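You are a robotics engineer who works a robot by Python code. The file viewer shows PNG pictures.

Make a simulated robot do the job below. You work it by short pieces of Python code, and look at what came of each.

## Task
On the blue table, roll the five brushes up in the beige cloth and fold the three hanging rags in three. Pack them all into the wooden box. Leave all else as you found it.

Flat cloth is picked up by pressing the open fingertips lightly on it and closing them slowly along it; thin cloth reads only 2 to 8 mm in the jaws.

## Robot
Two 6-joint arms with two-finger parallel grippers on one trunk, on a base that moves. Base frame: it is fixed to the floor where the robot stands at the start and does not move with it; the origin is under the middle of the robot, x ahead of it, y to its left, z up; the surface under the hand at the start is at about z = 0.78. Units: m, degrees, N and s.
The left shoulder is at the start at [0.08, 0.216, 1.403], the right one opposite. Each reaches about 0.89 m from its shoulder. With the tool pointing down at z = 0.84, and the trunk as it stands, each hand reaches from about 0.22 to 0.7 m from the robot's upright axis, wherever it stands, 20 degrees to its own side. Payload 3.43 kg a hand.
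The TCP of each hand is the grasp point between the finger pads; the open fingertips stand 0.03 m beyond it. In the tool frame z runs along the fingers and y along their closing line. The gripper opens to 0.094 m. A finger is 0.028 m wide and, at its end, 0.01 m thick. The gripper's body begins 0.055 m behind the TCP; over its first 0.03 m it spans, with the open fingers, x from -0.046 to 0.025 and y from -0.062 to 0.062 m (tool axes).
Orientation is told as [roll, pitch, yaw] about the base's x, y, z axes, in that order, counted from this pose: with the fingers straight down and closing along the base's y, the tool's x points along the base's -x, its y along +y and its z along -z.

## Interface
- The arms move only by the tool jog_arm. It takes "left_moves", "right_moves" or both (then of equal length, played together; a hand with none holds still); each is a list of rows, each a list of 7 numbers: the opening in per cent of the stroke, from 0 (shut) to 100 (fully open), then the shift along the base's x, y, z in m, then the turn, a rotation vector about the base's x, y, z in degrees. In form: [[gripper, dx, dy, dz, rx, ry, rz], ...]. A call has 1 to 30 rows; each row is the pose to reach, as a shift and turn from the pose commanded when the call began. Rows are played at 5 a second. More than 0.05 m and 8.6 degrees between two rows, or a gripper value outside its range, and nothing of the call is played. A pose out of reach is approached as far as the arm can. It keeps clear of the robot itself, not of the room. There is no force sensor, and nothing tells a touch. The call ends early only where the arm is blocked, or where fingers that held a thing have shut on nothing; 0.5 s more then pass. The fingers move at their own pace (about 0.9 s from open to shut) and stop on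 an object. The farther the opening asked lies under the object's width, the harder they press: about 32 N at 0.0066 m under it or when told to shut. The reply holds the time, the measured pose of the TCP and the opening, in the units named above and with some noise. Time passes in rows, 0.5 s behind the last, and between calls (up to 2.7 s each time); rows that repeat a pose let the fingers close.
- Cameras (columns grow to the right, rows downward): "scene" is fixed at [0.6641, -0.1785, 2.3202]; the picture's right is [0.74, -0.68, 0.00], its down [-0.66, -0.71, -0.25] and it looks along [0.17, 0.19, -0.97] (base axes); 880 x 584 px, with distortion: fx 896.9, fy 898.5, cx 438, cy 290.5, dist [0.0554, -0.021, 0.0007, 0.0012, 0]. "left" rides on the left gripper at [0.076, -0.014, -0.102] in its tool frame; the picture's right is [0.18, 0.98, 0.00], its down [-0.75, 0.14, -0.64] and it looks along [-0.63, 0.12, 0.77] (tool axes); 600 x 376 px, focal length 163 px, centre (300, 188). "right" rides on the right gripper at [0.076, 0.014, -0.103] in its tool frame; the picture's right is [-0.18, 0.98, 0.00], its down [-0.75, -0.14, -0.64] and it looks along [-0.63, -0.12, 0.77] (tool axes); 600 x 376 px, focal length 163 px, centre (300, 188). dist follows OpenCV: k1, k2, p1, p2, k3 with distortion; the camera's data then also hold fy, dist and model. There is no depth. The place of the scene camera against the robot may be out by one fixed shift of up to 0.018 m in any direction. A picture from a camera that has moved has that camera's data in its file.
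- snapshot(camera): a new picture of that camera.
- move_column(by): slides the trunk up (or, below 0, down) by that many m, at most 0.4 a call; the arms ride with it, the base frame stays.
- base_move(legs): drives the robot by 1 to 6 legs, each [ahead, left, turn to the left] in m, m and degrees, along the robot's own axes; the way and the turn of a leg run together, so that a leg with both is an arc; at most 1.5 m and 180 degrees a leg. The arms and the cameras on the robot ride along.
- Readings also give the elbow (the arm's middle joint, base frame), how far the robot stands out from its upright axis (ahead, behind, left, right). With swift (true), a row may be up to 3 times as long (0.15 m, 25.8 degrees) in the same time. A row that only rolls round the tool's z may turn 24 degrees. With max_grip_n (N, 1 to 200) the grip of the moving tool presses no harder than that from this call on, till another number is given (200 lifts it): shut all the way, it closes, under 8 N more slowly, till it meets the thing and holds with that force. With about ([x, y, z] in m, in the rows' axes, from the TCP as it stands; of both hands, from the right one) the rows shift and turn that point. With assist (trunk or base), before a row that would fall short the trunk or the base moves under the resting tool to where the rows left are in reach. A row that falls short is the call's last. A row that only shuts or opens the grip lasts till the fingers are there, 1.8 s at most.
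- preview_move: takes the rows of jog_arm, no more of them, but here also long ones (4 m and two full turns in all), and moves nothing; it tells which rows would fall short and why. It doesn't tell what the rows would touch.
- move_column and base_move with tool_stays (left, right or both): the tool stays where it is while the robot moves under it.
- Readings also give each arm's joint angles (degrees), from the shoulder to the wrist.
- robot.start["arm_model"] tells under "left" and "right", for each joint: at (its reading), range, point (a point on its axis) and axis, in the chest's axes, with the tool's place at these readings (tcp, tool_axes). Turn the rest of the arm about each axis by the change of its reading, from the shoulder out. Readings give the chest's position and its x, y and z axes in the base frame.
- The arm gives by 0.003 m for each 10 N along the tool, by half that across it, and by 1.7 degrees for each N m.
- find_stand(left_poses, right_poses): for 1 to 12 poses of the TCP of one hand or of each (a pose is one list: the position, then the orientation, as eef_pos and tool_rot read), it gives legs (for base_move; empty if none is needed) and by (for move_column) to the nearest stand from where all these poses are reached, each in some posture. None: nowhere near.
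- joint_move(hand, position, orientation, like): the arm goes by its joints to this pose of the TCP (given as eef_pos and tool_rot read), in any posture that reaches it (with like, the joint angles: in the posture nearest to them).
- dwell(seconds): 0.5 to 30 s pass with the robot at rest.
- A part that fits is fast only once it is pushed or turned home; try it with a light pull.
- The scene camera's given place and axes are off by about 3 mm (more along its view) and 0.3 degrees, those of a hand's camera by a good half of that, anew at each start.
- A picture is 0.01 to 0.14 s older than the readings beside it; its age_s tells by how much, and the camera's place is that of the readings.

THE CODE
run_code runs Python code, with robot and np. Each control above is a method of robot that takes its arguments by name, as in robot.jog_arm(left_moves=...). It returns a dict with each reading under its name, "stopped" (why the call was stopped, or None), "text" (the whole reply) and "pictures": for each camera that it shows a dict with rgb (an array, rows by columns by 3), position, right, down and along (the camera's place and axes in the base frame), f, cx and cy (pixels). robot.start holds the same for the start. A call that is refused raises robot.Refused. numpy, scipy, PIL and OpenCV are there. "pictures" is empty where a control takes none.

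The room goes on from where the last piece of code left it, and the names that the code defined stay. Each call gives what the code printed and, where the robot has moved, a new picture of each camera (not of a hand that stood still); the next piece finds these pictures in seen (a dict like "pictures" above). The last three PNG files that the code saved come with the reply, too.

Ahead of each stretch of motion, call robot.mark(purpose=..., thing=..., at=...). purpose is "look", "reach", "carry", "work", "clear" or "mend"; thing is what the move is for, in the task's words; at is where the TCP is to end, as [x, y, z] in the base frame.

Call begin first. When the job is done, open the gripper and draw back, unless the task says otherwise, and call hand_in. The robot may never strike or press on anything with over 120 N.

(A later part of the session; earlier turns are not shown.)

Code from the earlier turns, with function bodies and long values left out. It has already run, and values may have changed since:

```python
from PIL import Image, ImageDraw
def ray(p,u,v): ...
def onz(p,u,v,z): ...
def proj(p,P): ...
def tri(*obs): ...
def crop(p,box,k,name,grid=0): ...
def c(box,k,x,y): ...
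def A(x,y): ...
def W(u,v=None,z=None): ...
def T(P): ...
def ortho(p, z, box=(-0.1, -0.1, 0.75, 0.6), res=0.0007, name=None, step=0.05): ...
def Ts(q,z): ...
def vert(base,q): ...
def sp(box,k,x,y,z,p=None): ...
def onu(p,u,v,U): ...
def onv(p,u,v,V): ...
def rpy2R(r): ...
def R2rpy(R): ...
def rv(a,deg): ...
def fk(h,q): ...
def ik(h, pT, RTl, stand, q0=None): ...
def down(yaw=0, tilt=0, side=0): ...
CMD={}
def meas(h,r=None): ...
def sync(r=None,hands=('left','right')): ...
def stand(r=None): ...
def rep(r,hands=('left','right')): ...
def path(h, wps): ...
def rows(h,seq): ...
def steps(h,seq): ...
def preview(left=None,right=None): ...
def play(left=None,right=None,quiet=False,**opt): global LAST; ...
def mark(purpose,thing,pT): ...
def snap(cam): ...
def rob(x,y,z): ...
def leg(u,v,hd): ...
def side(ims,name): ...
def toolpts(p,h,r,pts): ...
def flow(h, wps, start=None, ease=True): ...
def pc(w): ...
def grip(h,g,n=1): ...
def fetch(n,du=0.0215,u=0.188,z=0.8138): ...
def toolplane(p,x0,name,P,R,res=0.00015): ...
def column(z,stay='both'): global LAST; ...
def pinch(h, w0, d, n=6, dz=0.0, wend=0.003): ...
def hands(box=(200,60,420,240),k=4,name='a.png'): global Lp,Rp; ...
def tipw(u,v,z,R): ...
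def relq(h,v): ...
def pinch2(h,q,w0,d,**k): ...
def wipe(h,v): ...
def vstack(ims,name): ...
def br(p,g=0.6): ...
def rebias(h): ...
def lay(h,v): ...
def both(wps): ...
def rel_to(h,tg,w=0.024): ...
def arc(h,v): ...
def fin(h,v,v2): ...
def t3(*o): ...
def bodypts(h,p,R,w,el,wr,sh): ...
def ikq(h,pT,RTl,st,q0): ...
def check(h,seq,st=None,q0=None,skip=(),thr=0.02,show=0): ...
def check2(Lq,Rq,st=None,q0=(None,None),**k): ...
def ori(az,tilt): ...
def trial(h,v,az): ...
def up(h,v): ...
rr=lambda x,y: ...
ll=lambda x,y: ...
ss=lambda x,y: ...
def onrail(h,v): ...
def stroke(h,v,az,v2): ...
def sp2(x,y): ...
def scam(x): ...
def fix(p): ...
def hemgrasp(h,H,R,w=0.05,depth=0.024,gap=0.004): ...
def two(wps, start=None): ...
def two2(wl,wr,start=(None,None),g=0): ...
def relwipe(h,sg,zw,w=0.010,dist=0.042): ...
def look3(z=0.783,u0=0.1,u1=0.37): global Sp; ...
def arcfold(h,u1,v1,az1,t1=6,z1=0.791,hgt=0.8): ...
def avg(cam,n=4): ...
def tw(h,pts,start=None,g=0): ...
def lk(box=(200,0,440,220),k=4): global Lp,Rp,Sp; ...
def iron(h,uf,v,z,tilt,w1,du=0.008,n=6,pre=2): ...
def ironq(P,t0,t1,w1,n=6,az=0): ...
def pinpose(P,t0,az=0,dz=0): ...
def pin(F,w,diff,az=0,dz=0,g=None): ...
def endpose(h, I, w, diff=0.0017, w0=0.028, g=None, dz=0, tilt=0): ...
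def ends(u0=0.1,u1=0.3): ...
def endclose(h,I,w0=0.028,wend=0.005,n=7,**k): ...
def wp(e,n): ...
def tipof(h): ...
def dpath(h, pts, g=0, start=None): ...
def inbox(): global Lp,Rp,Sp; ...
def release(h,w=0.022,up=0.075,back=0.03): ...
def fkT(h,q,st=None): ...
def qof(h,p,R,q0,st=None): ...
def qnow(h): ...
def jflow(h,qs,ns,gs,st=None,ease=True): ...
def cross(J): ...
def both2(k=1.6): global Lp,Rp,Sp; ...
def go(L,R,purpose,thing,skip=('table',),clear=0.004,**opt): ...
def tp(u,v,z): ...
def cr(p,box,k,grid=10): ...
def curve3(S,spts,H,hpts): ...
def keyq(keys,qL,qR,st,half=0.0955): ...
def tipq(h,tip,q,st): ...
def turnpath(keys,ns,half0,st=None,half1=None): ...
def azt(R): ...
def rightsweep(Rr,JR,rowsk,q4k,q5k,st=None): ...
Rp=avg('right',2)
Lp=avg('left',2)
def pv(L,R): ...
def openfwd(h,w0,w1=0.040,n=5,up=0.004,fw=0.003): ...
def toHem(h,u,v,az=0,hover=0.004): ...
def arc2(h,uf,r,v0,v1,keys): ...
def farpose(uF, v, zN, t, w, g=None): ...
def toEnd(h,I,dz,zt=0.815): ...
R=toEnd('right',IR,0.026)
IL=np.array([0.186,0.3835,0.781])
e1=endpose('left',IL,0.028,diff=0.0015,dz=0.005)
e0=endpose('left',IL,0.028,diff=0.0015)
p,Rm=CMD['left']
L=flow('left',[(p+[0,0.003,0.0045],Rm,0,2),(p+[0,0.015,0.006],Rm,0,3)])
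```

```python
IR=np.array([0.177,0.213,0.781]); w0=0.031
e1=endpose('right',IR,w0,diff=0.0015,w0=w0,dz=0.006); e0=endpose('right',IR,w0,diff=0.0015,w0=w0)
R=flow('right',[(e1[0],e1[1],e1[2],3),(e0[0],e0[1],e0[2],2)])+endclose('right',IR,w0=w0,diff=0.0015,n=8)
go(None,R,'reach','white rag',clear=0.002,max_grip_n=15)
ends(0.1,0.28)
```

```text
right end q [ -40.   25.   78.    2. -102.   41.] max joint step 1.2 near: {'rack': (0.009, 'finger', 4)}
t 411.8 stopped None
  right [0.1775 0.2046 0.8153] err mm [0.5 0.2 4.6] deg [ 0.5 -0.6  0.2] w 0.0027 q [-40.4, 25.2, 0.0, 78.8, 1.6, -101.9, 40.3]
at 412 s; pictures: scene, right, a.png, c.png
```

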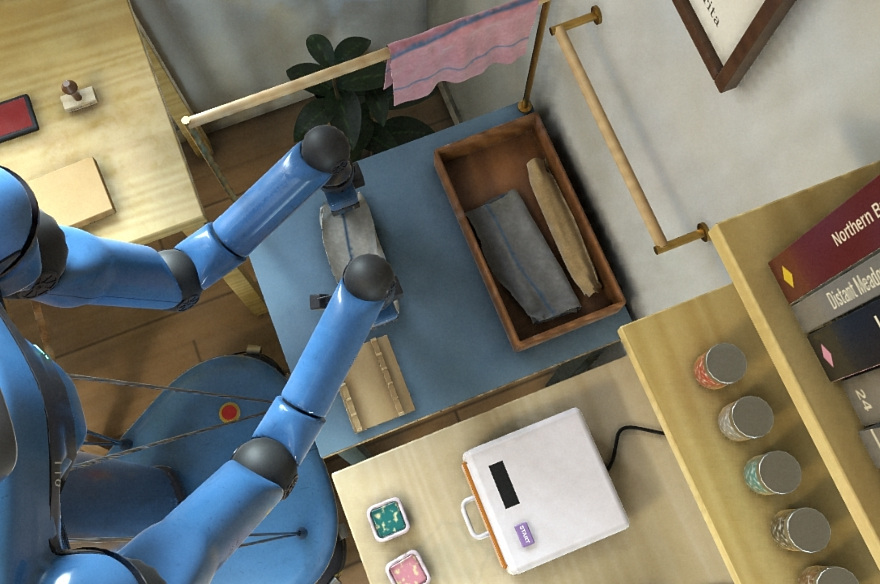

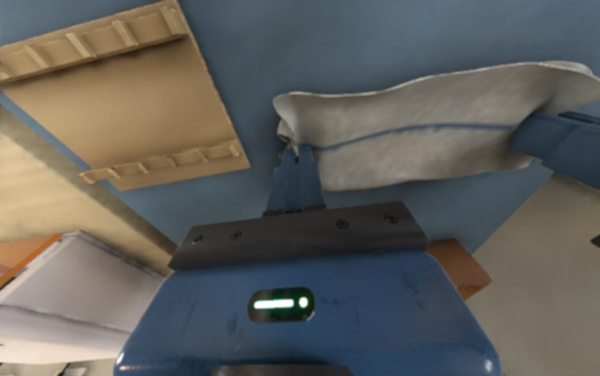

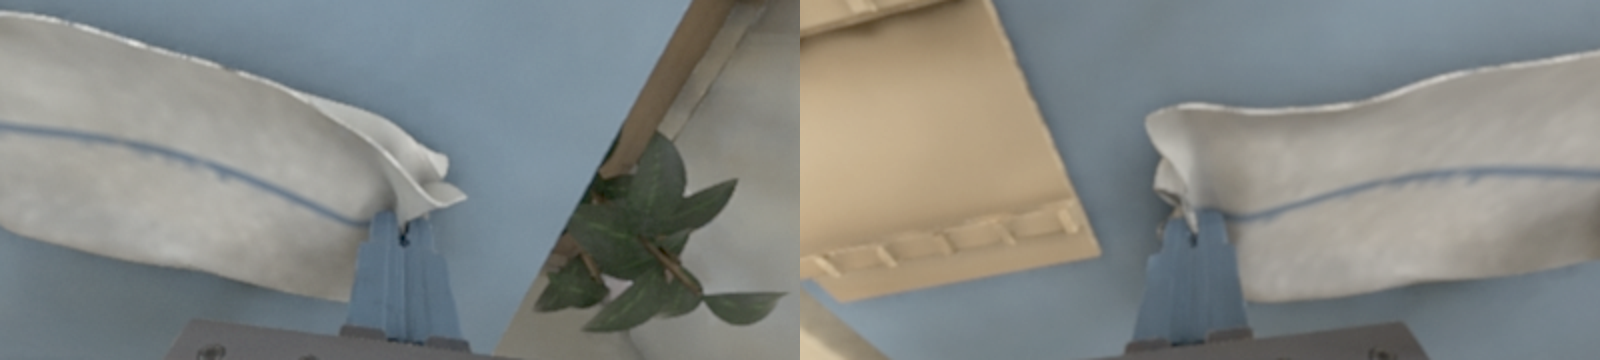

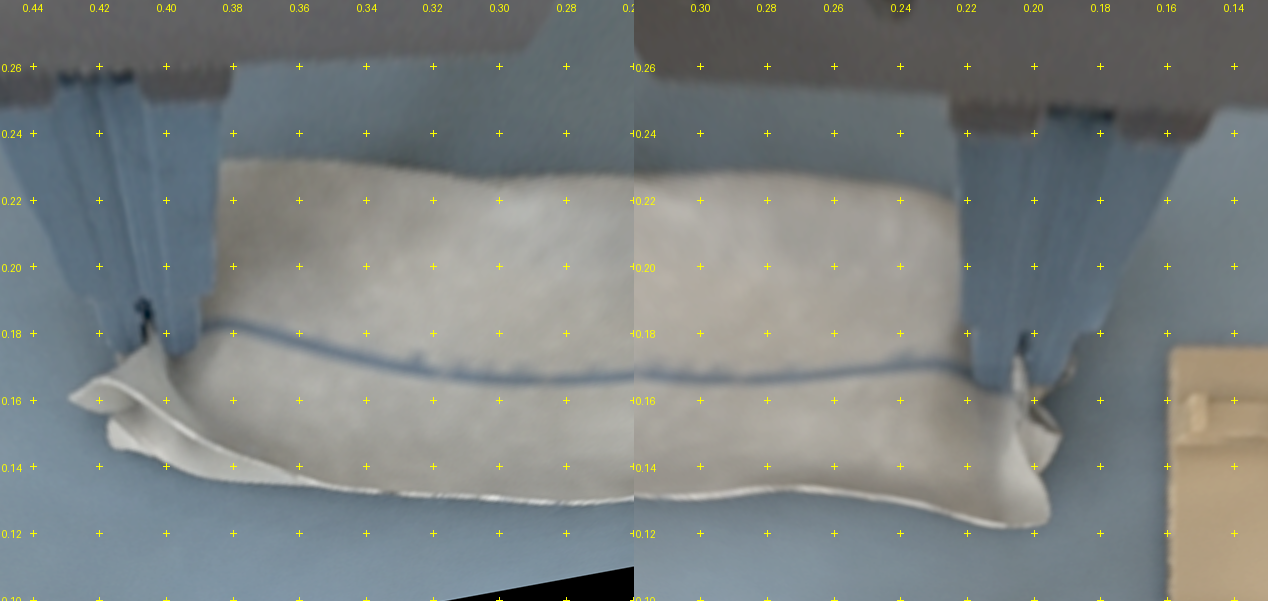

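```python
tl=tipof('left'); tr=tipof('right'); print(tl,tr)
L=dpath('left',[(0.188,0.404,0.797,3,-2,0,3),(0.192,0.402,0.810,6,-2,0,3)])
R=dpath('right',[(0.179,0.205,0.796,2,2,0,3),(0.184,0.203,0.810,5,2,0,3)])
go(L,R,'carry','white rag',max_grip_n=15)
lk((100,40,500,220),2); 
vstack([Image.fromarray(br(p)['rgb']).crop(b).resize((1600,800),Image.BICUBIC) for p,b in ((Lp,(0,20,400,220)),(Rp,(200,20,600,220)))],'c.png')
```

```text
[0.186  0.406  0.7867] [0.177  0.2055 0.7807]
left end q [  16.    8.  107.    4. -111.  -15.] max joint step 1.2 near: {}
right end q [ -41.   24.   84.   -2. -104.   41.] max joint step 1.3 near: {}
t 413.5 stopped None
  left [0.1887 0.4023 0.8407] err mm [-0.2 -0.8  0.9] deg [ 0.5 -0.   0.3] w 0.0035 q [16.0, 8.2, 0.0, 107.9, 3.2, -110.7, -14.1]
  right [0.1816 0.2015 0.8407] err mm [ 0.2 -0.4  0.8] deg [ 0.2 -0.   0.4] w 0.0027 q [-41.1, 24.2, 0.0, 84.9, -1.6, -103.9, 40.2]
at 413 s; pictures: scene, right, left, a.png, c.png
```

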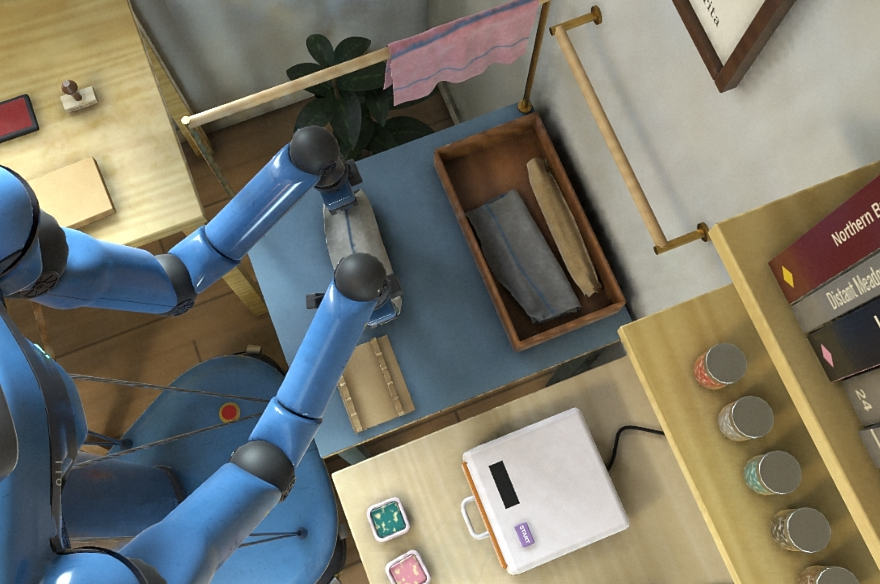

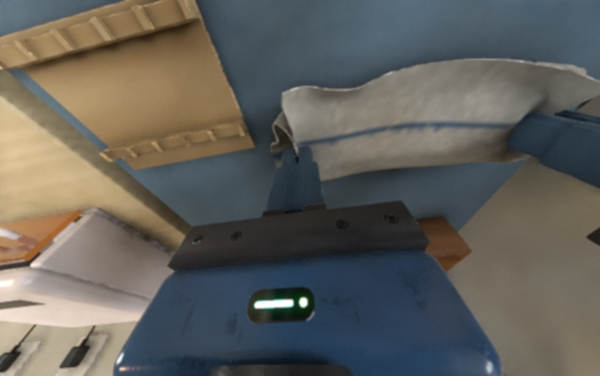

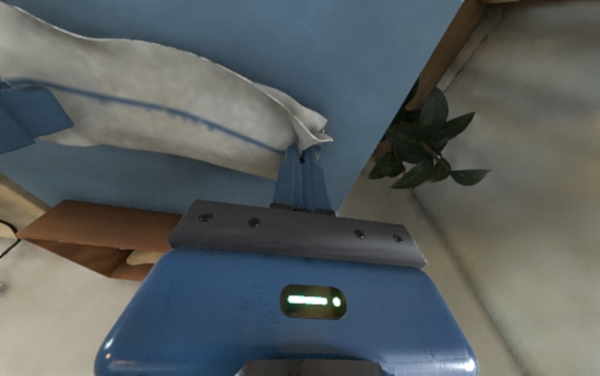

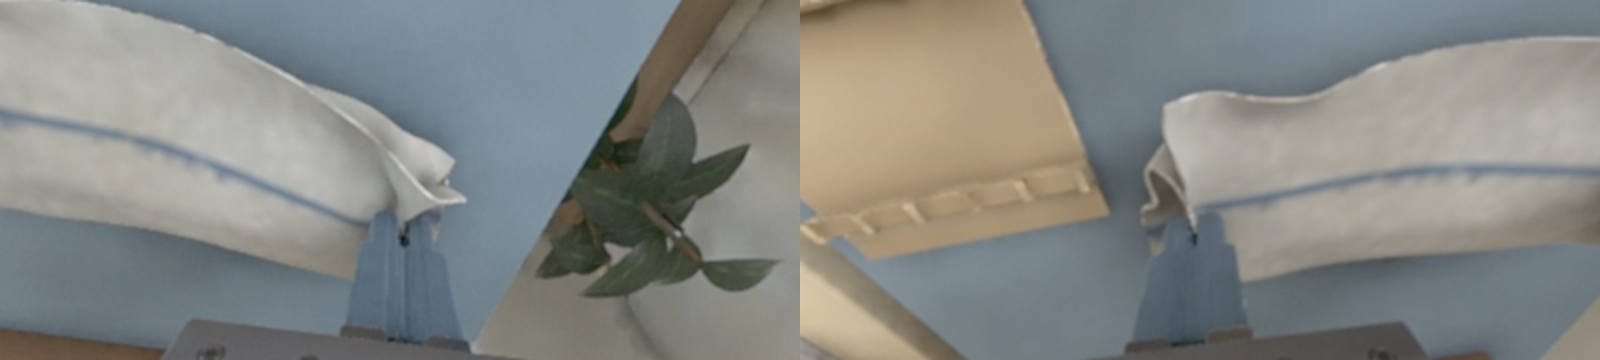

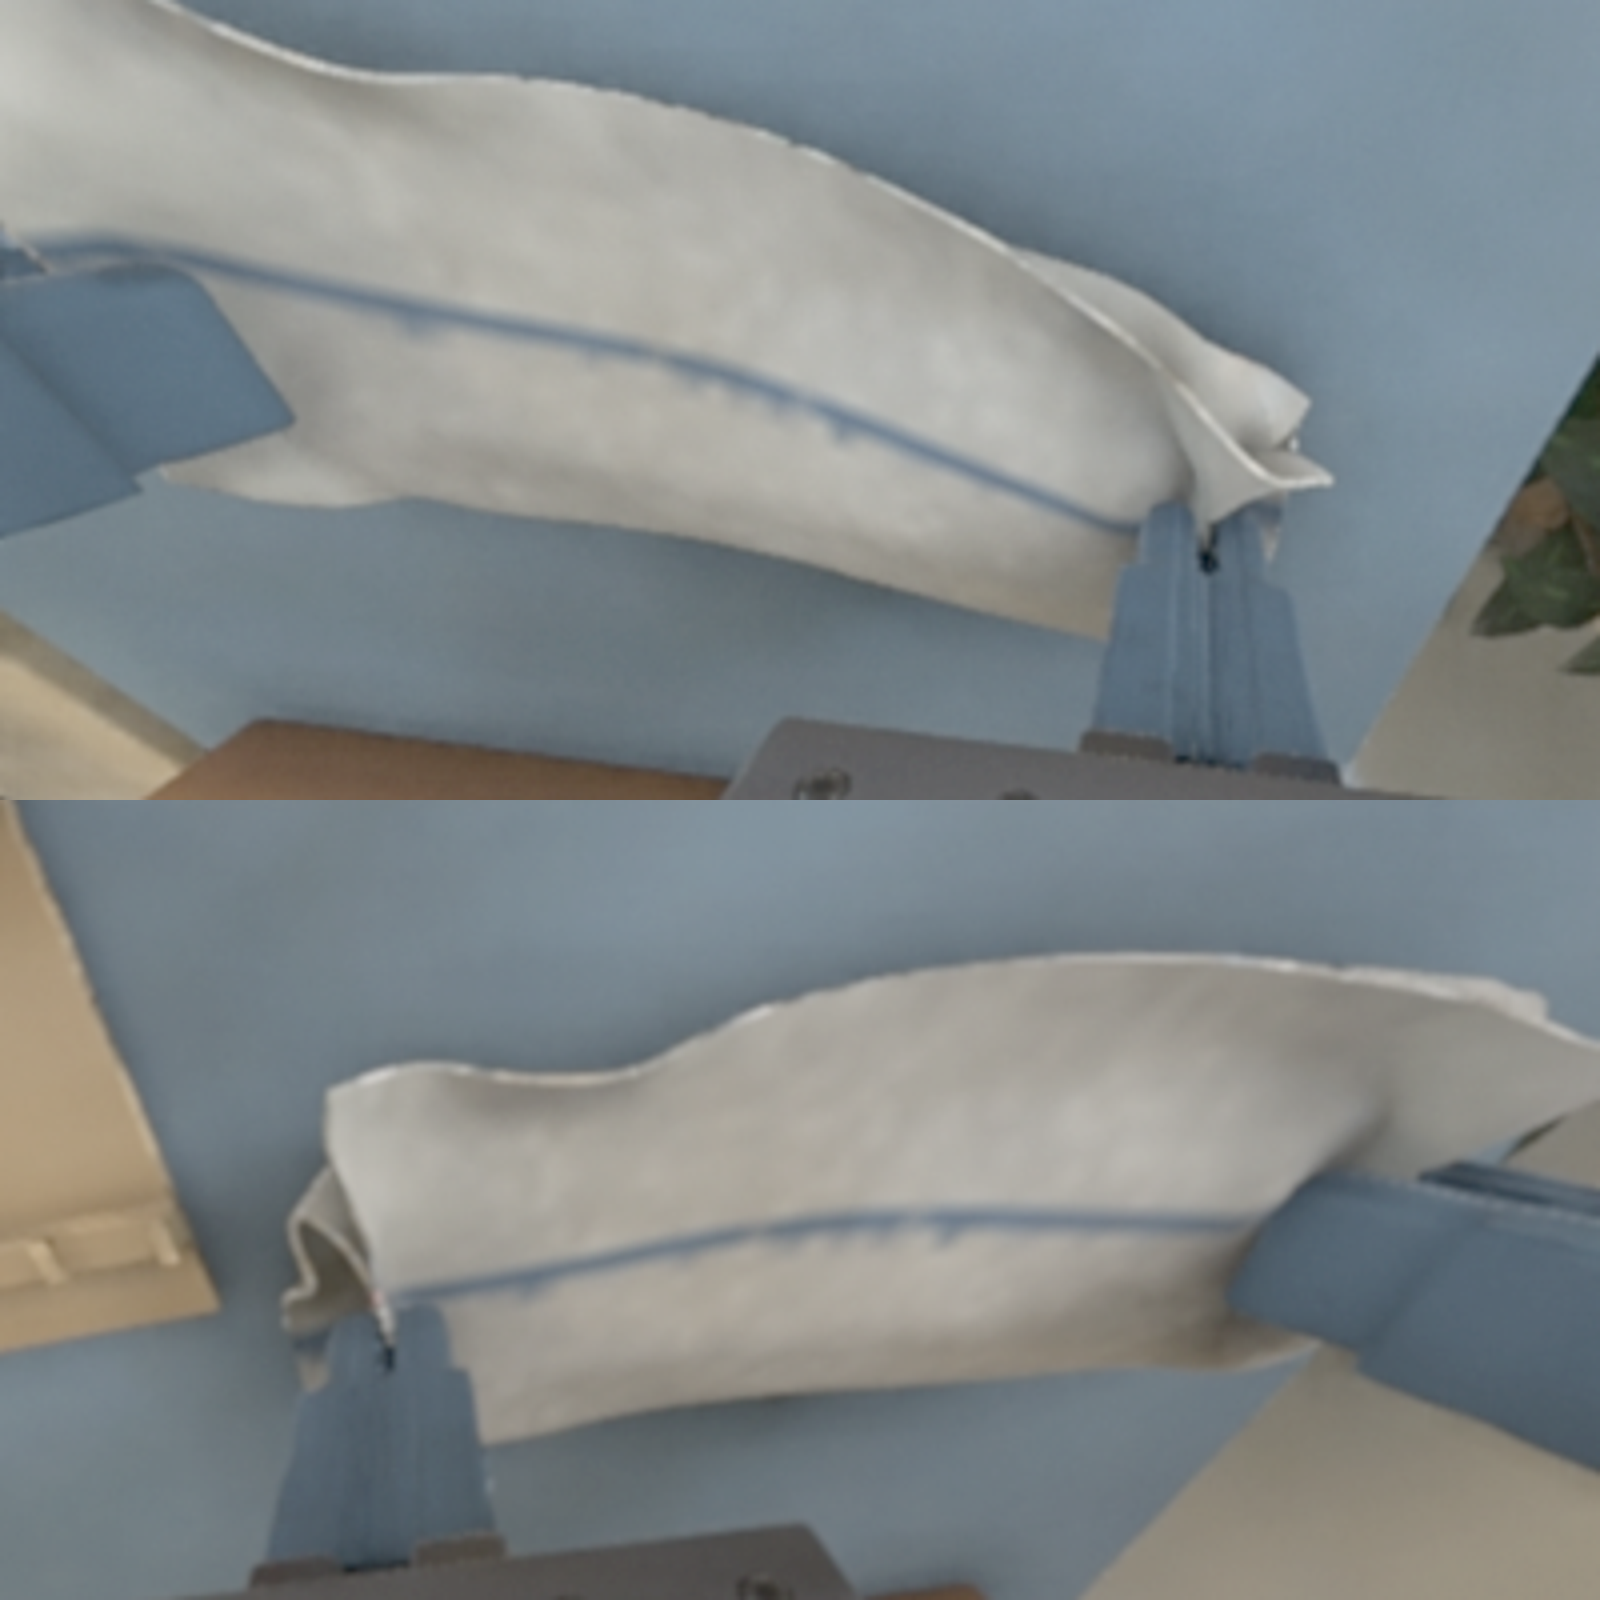

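```python
L=dpath('left',[(0.215,0.385,0.862,14,-2,0,4),(0.29,0.335,0.896,15,-2,0,4),(0.39,0.306,0.899,15,-2,0,5),(0.446,0.303,0.872,14,-2,0,4),(0.448,0.303,0.850,14,-2,0,2)])
R=dpath('right',[(0.210,0.185,0.862,12,2,0,4),(0.29,0.135,0.896,19,2,0,4),(0.392,0.106,0.899,26,2,0,5),(0.448,0.103,0.872,26,2,0,4),(0.450,0.103,0.850,25,2,0,2)])
print(pv(L,R)); check2(L,R,skip=('table',))
```

```text
every row is in reach
left end q [  1.  44.  56.   2. -86.  -1.] max joint step 6.7 near: {}
right end q [-22.  45.  51.  -8. -73.  23.] max joint step 6.0 near: {}
arms apart min 0.081 row 1
at 413 s; pictures: scene
```

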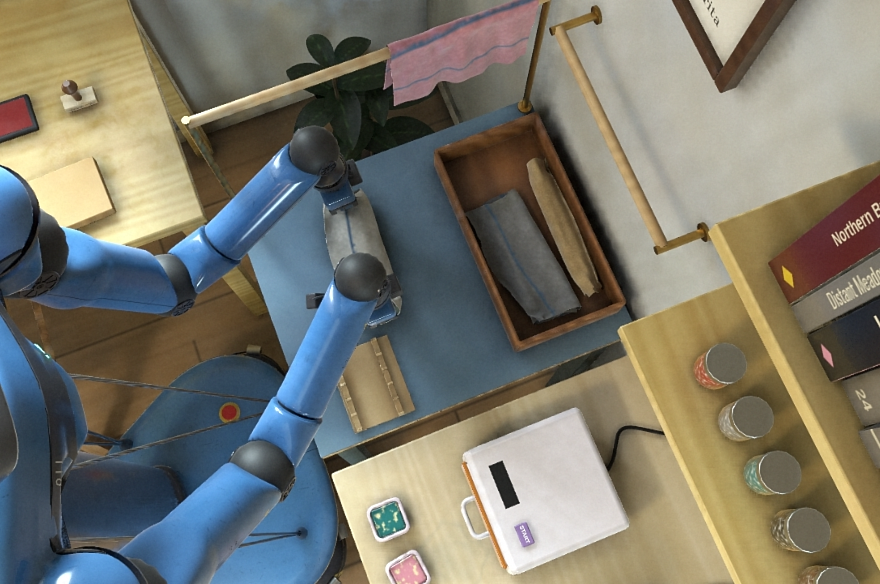

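```python
go(L,R,'carry','white rag',max_grip_n=15)
inbox()
```

```text
left end q [  1.  44.  56.   2. -86.  -1.] max joint step 6.7 near: {}
right end q [-22.  45.  51.  -8. -73.  23.] max joint step 6.0 near: {}
t 417.8 stopped None
  left [0.4409 0.303  0.8797] err mm [ 0.1 -1.   0.6] deg [ 0.3 -0.2  0.2] w 0.0035 q [0.9, 44.2, 0.0, 56.3, 1.9, -86.2, -0.3]
  right [0.4376 0.1018 0.8782] err mm [ 0.3 -0.2  1. ] deg [-0.  -0.2  0.3] w 0.0027 q [-22.1, 45.2, 0.0, 51.7, -7.6, -72.8, 22.7]
at 418 s; pictures: scene, right, left, b.png, c.png
```

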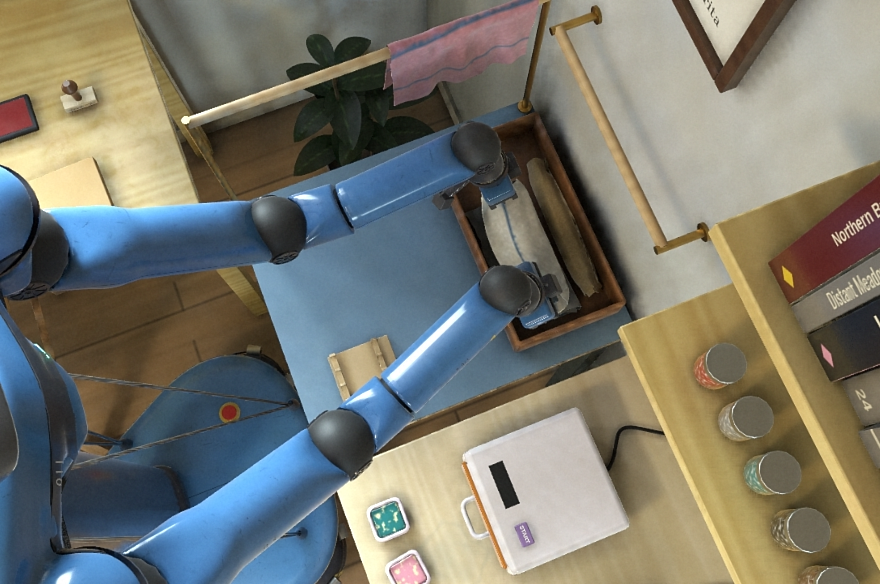

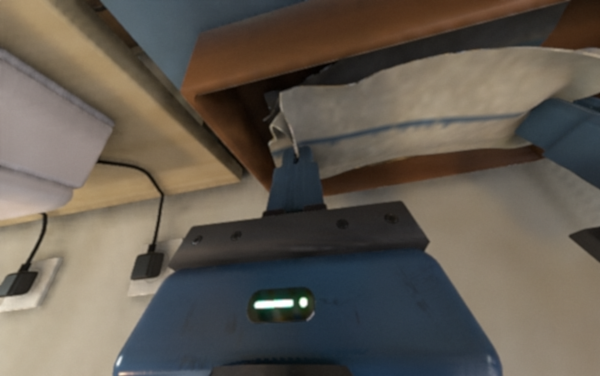

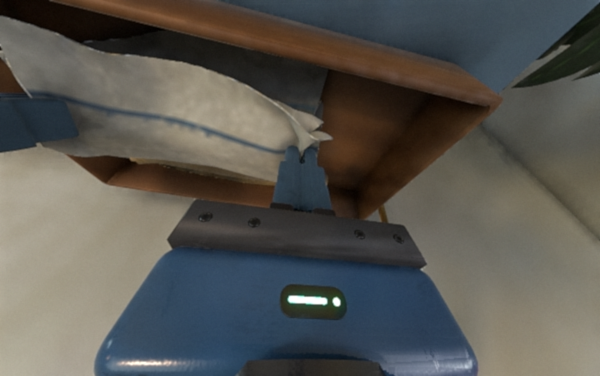

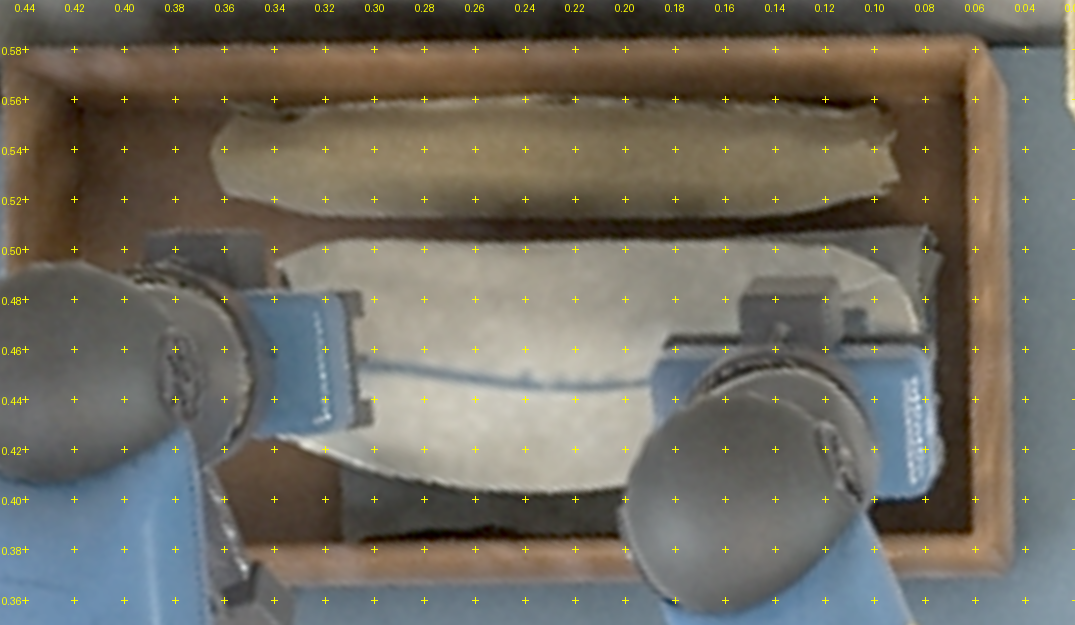

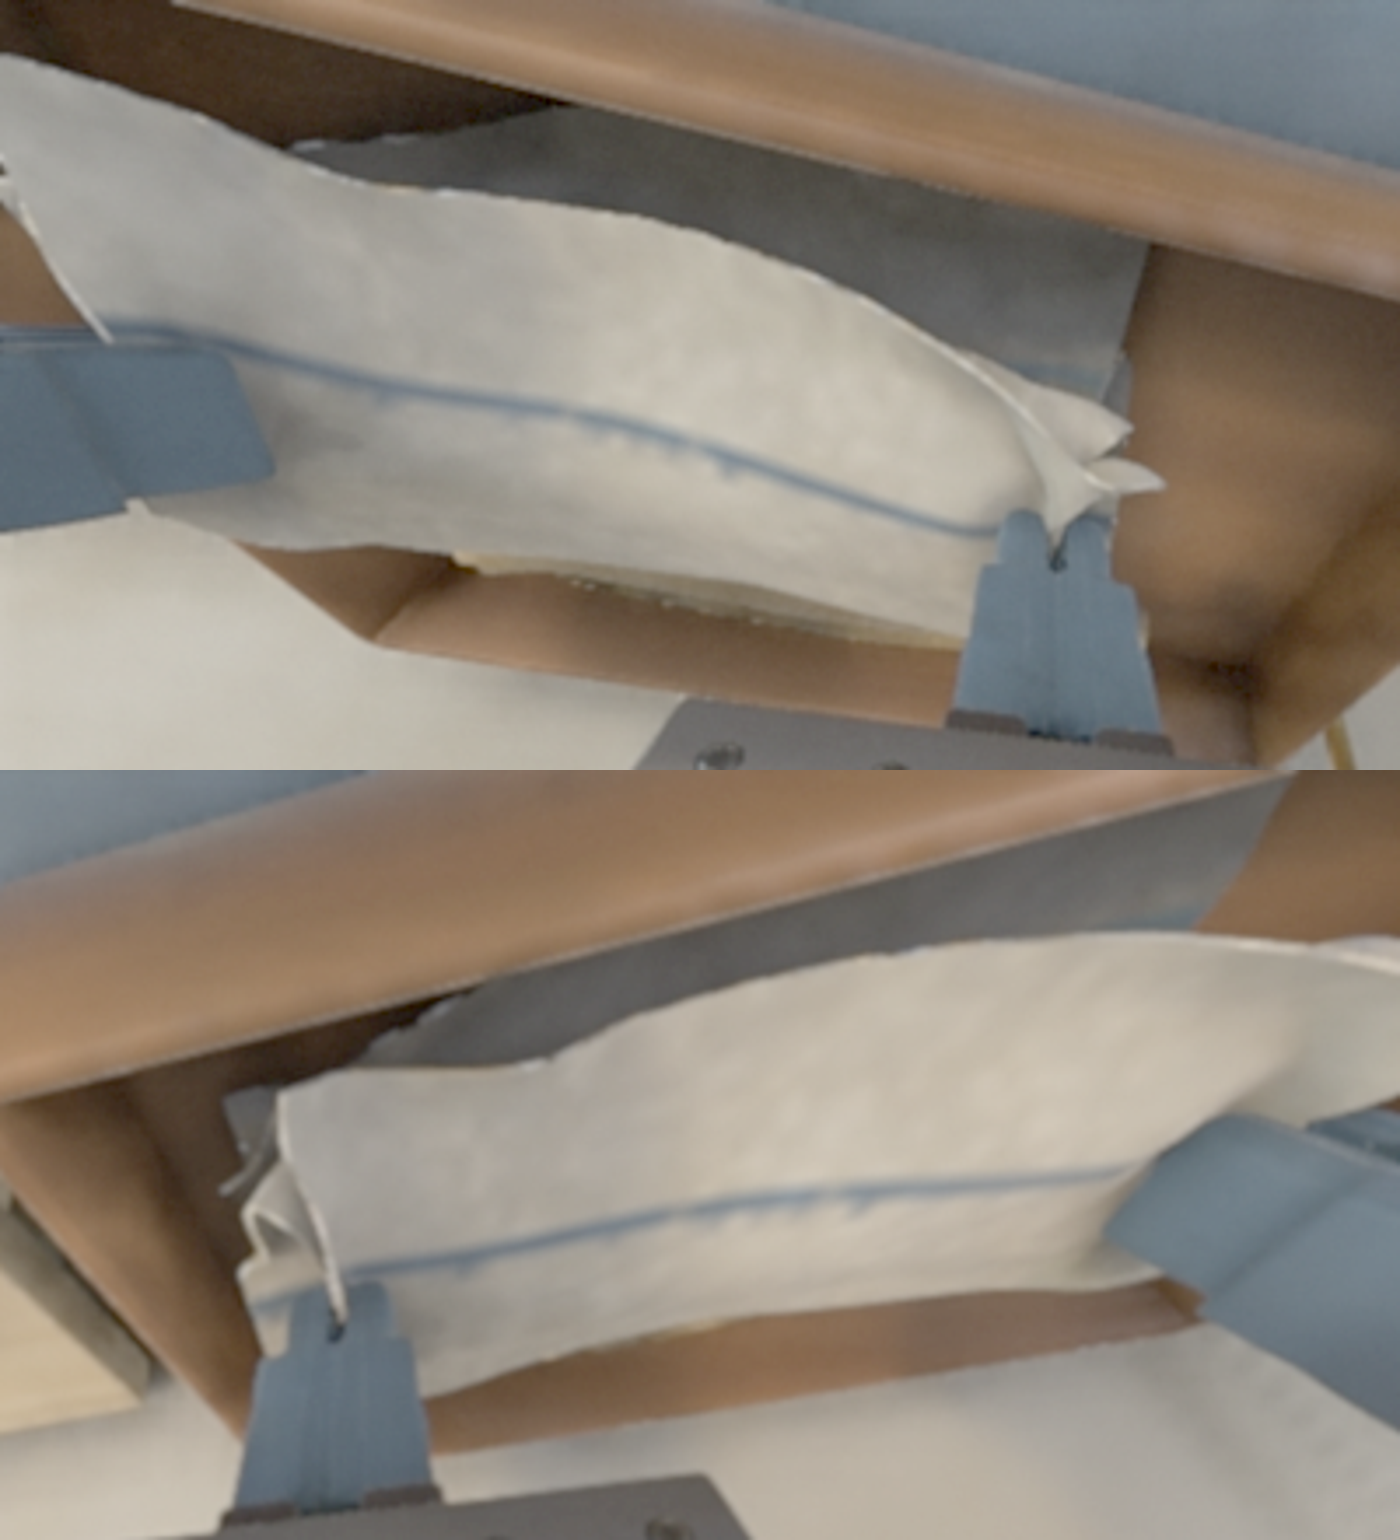

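```python
L=dpath('left',[(0.448,0.3035,0.822,14,-2,0,3),(0.448,0.304,0.8015,14,-2,0,4)])
R=dpath('right',[(0.451,0.1025,0.823,23,2,0,3),(0.451,0.102,0.803,22,2,0,4)])
go(L,R,'carry','white rag',skip=('table','grey'),max_grip_n=15)
inbox()
```

```text
left end q [  1.  45.  47.   2. -77.  -1.] max joint step 1.9 near: {}
right end q [-22.  50.  34.  -7. -63.  24.] max joint step 3.4 near: {}
t 419.7 stopped None
  left [0.4412 0.3039 0.8315] err mm [ 0.4 -1.1  0.9] deg [ 0.3 -0.2  0.2] w 0.0035 q [1.0, 44.4, 0.0, 47.1, 1.9, -77.4, -0.6]
  right [0.4402 0.1009 0.8315] err mm [ 0.4 -0.1  0.7] deg [ 0.  -0.   0.2] w 0.0027 q [-21.5, 50.2, 0.0, 34.5, -6.7, -63.5, 23.3]
at 420 s; pictures: scene, right, left, b.png, c.png
```

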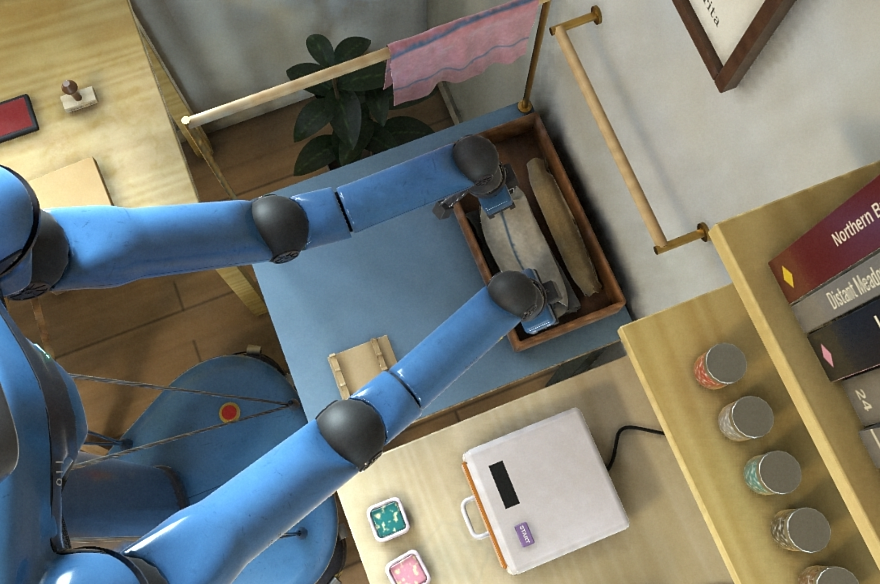

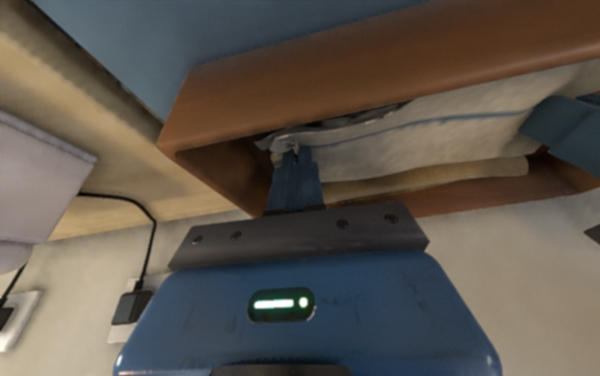

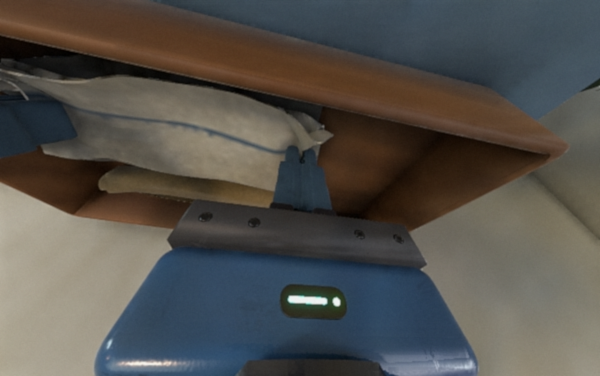

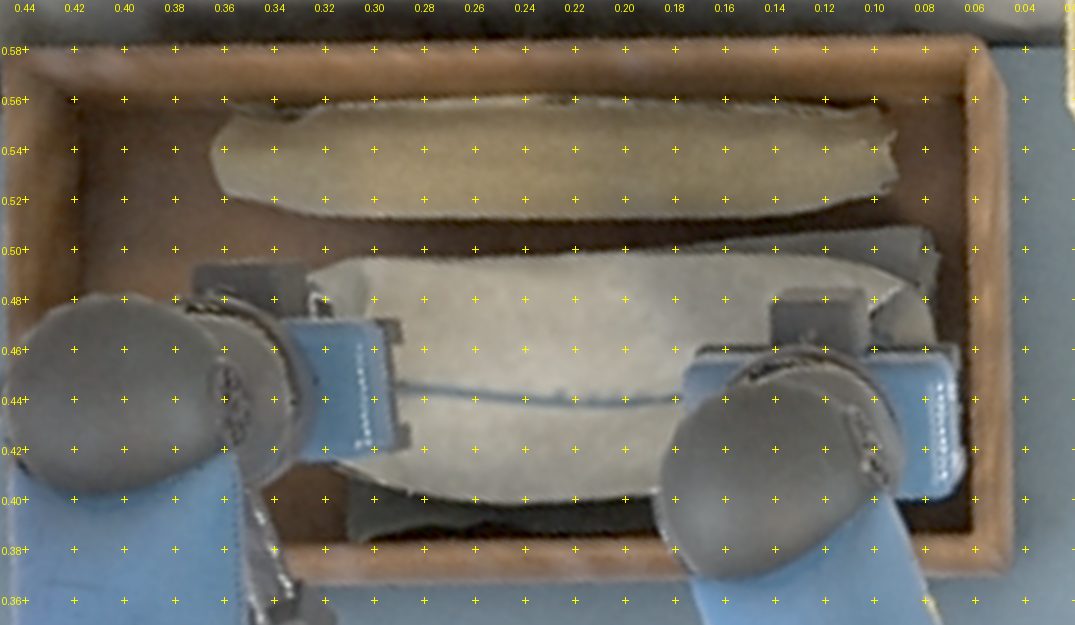

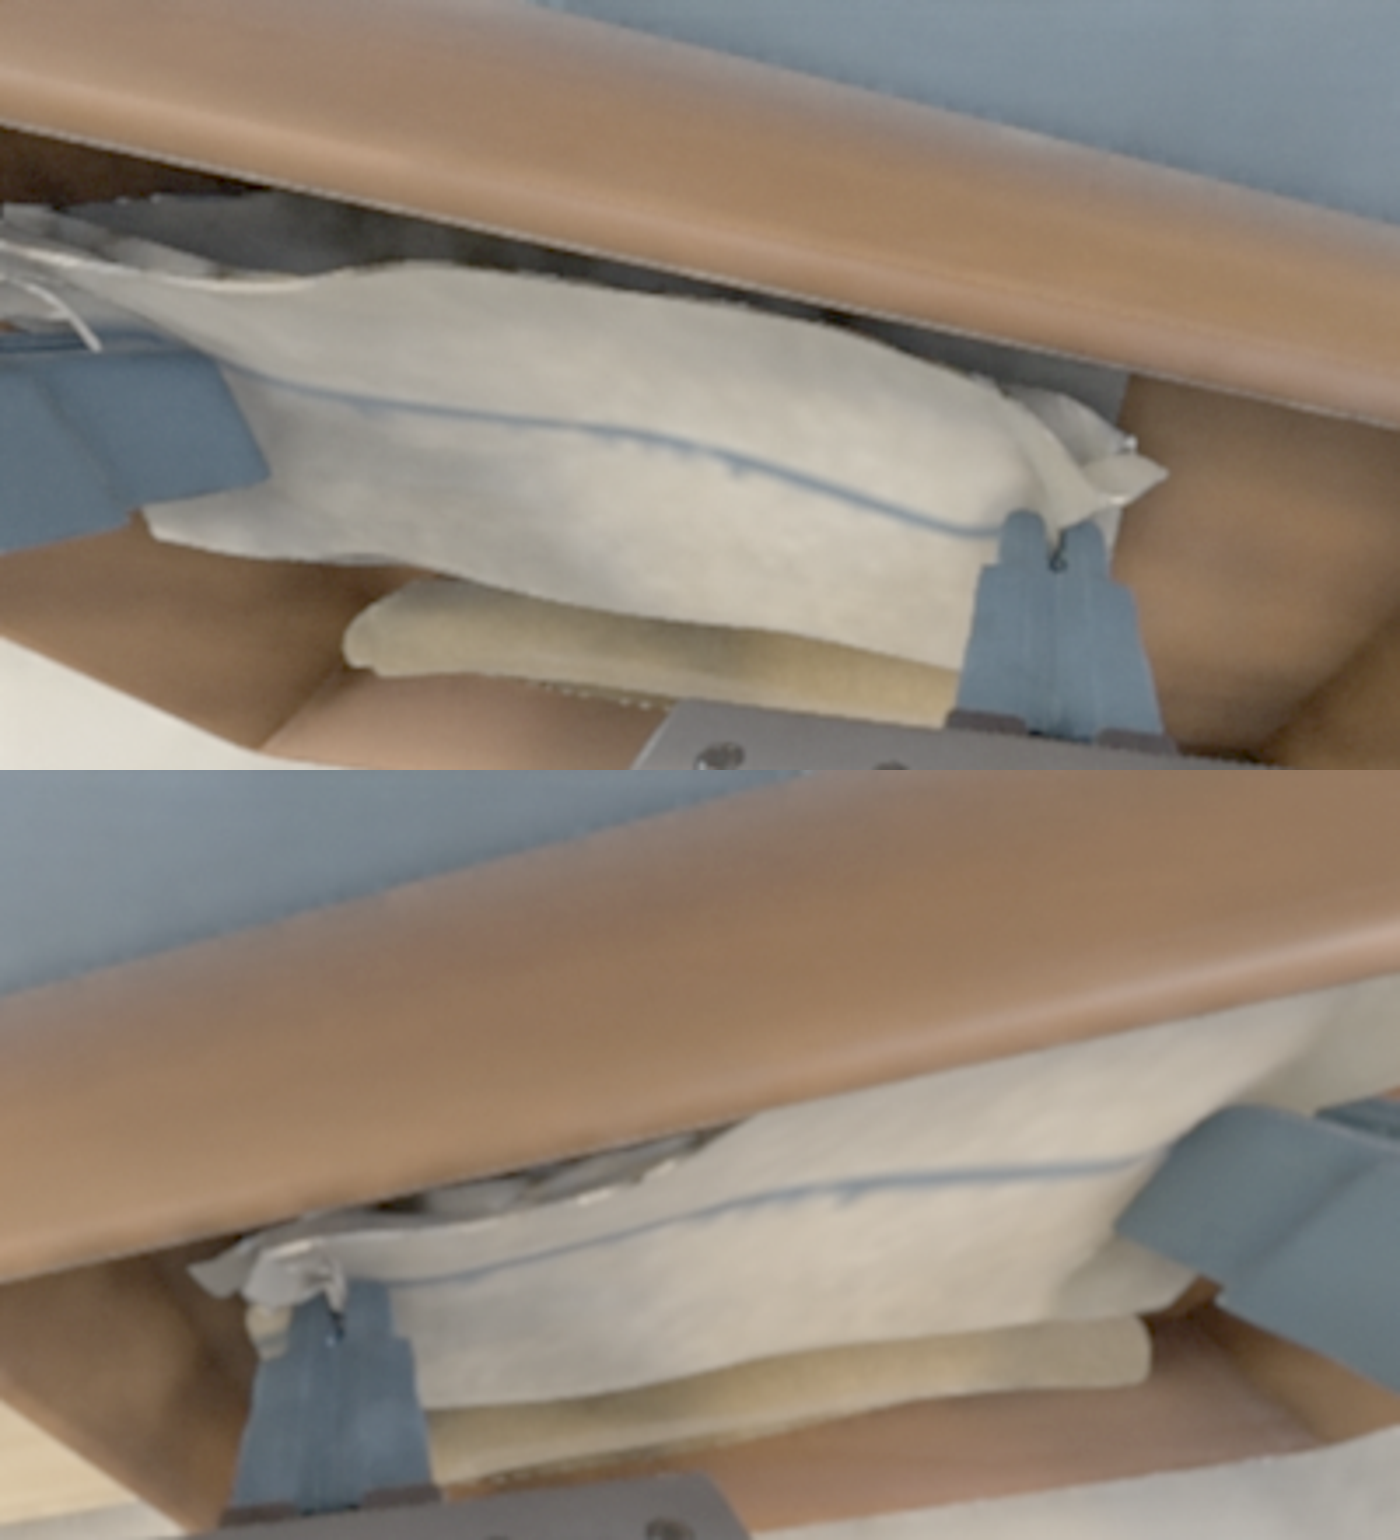

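```python
L=release('left',w=0.024); R=release('right',w=0.022)
go(L,R,'clear','white rag',skip=('table','grey'),max_grip_n=200)
inbox()
```

```text
left end q [  2.  39.  71.   2. -96.  -1.] max joint step 5.9 near: {}
right end q [-22.  42.  65.  -6. -85.  21.] max joint step 6.3 near: {'boxR': (0.012, 'finger', 4)}
t 422.0 stopped None
  left [0.4103 0.3145 0.9101] err mm [-0.4 -0.5  0.5] deg [ 0.2 -0.3  0.1] w 0.0234 q [2.2, 39.1, 0.0, 71.2, 2.2, -96.0, -1.1]
  right [0.4095 0.0906 0.9111] err mm [-0.2 -0.4  1.3] deg [ 0.1 -0.   0.3] w 0.0218 q [-21.7, 41.5, 0.0, 65.4, -6.0, -85.5, 21.0]
at 422 s; pictures: scene, right, left, b.png, c.png
```

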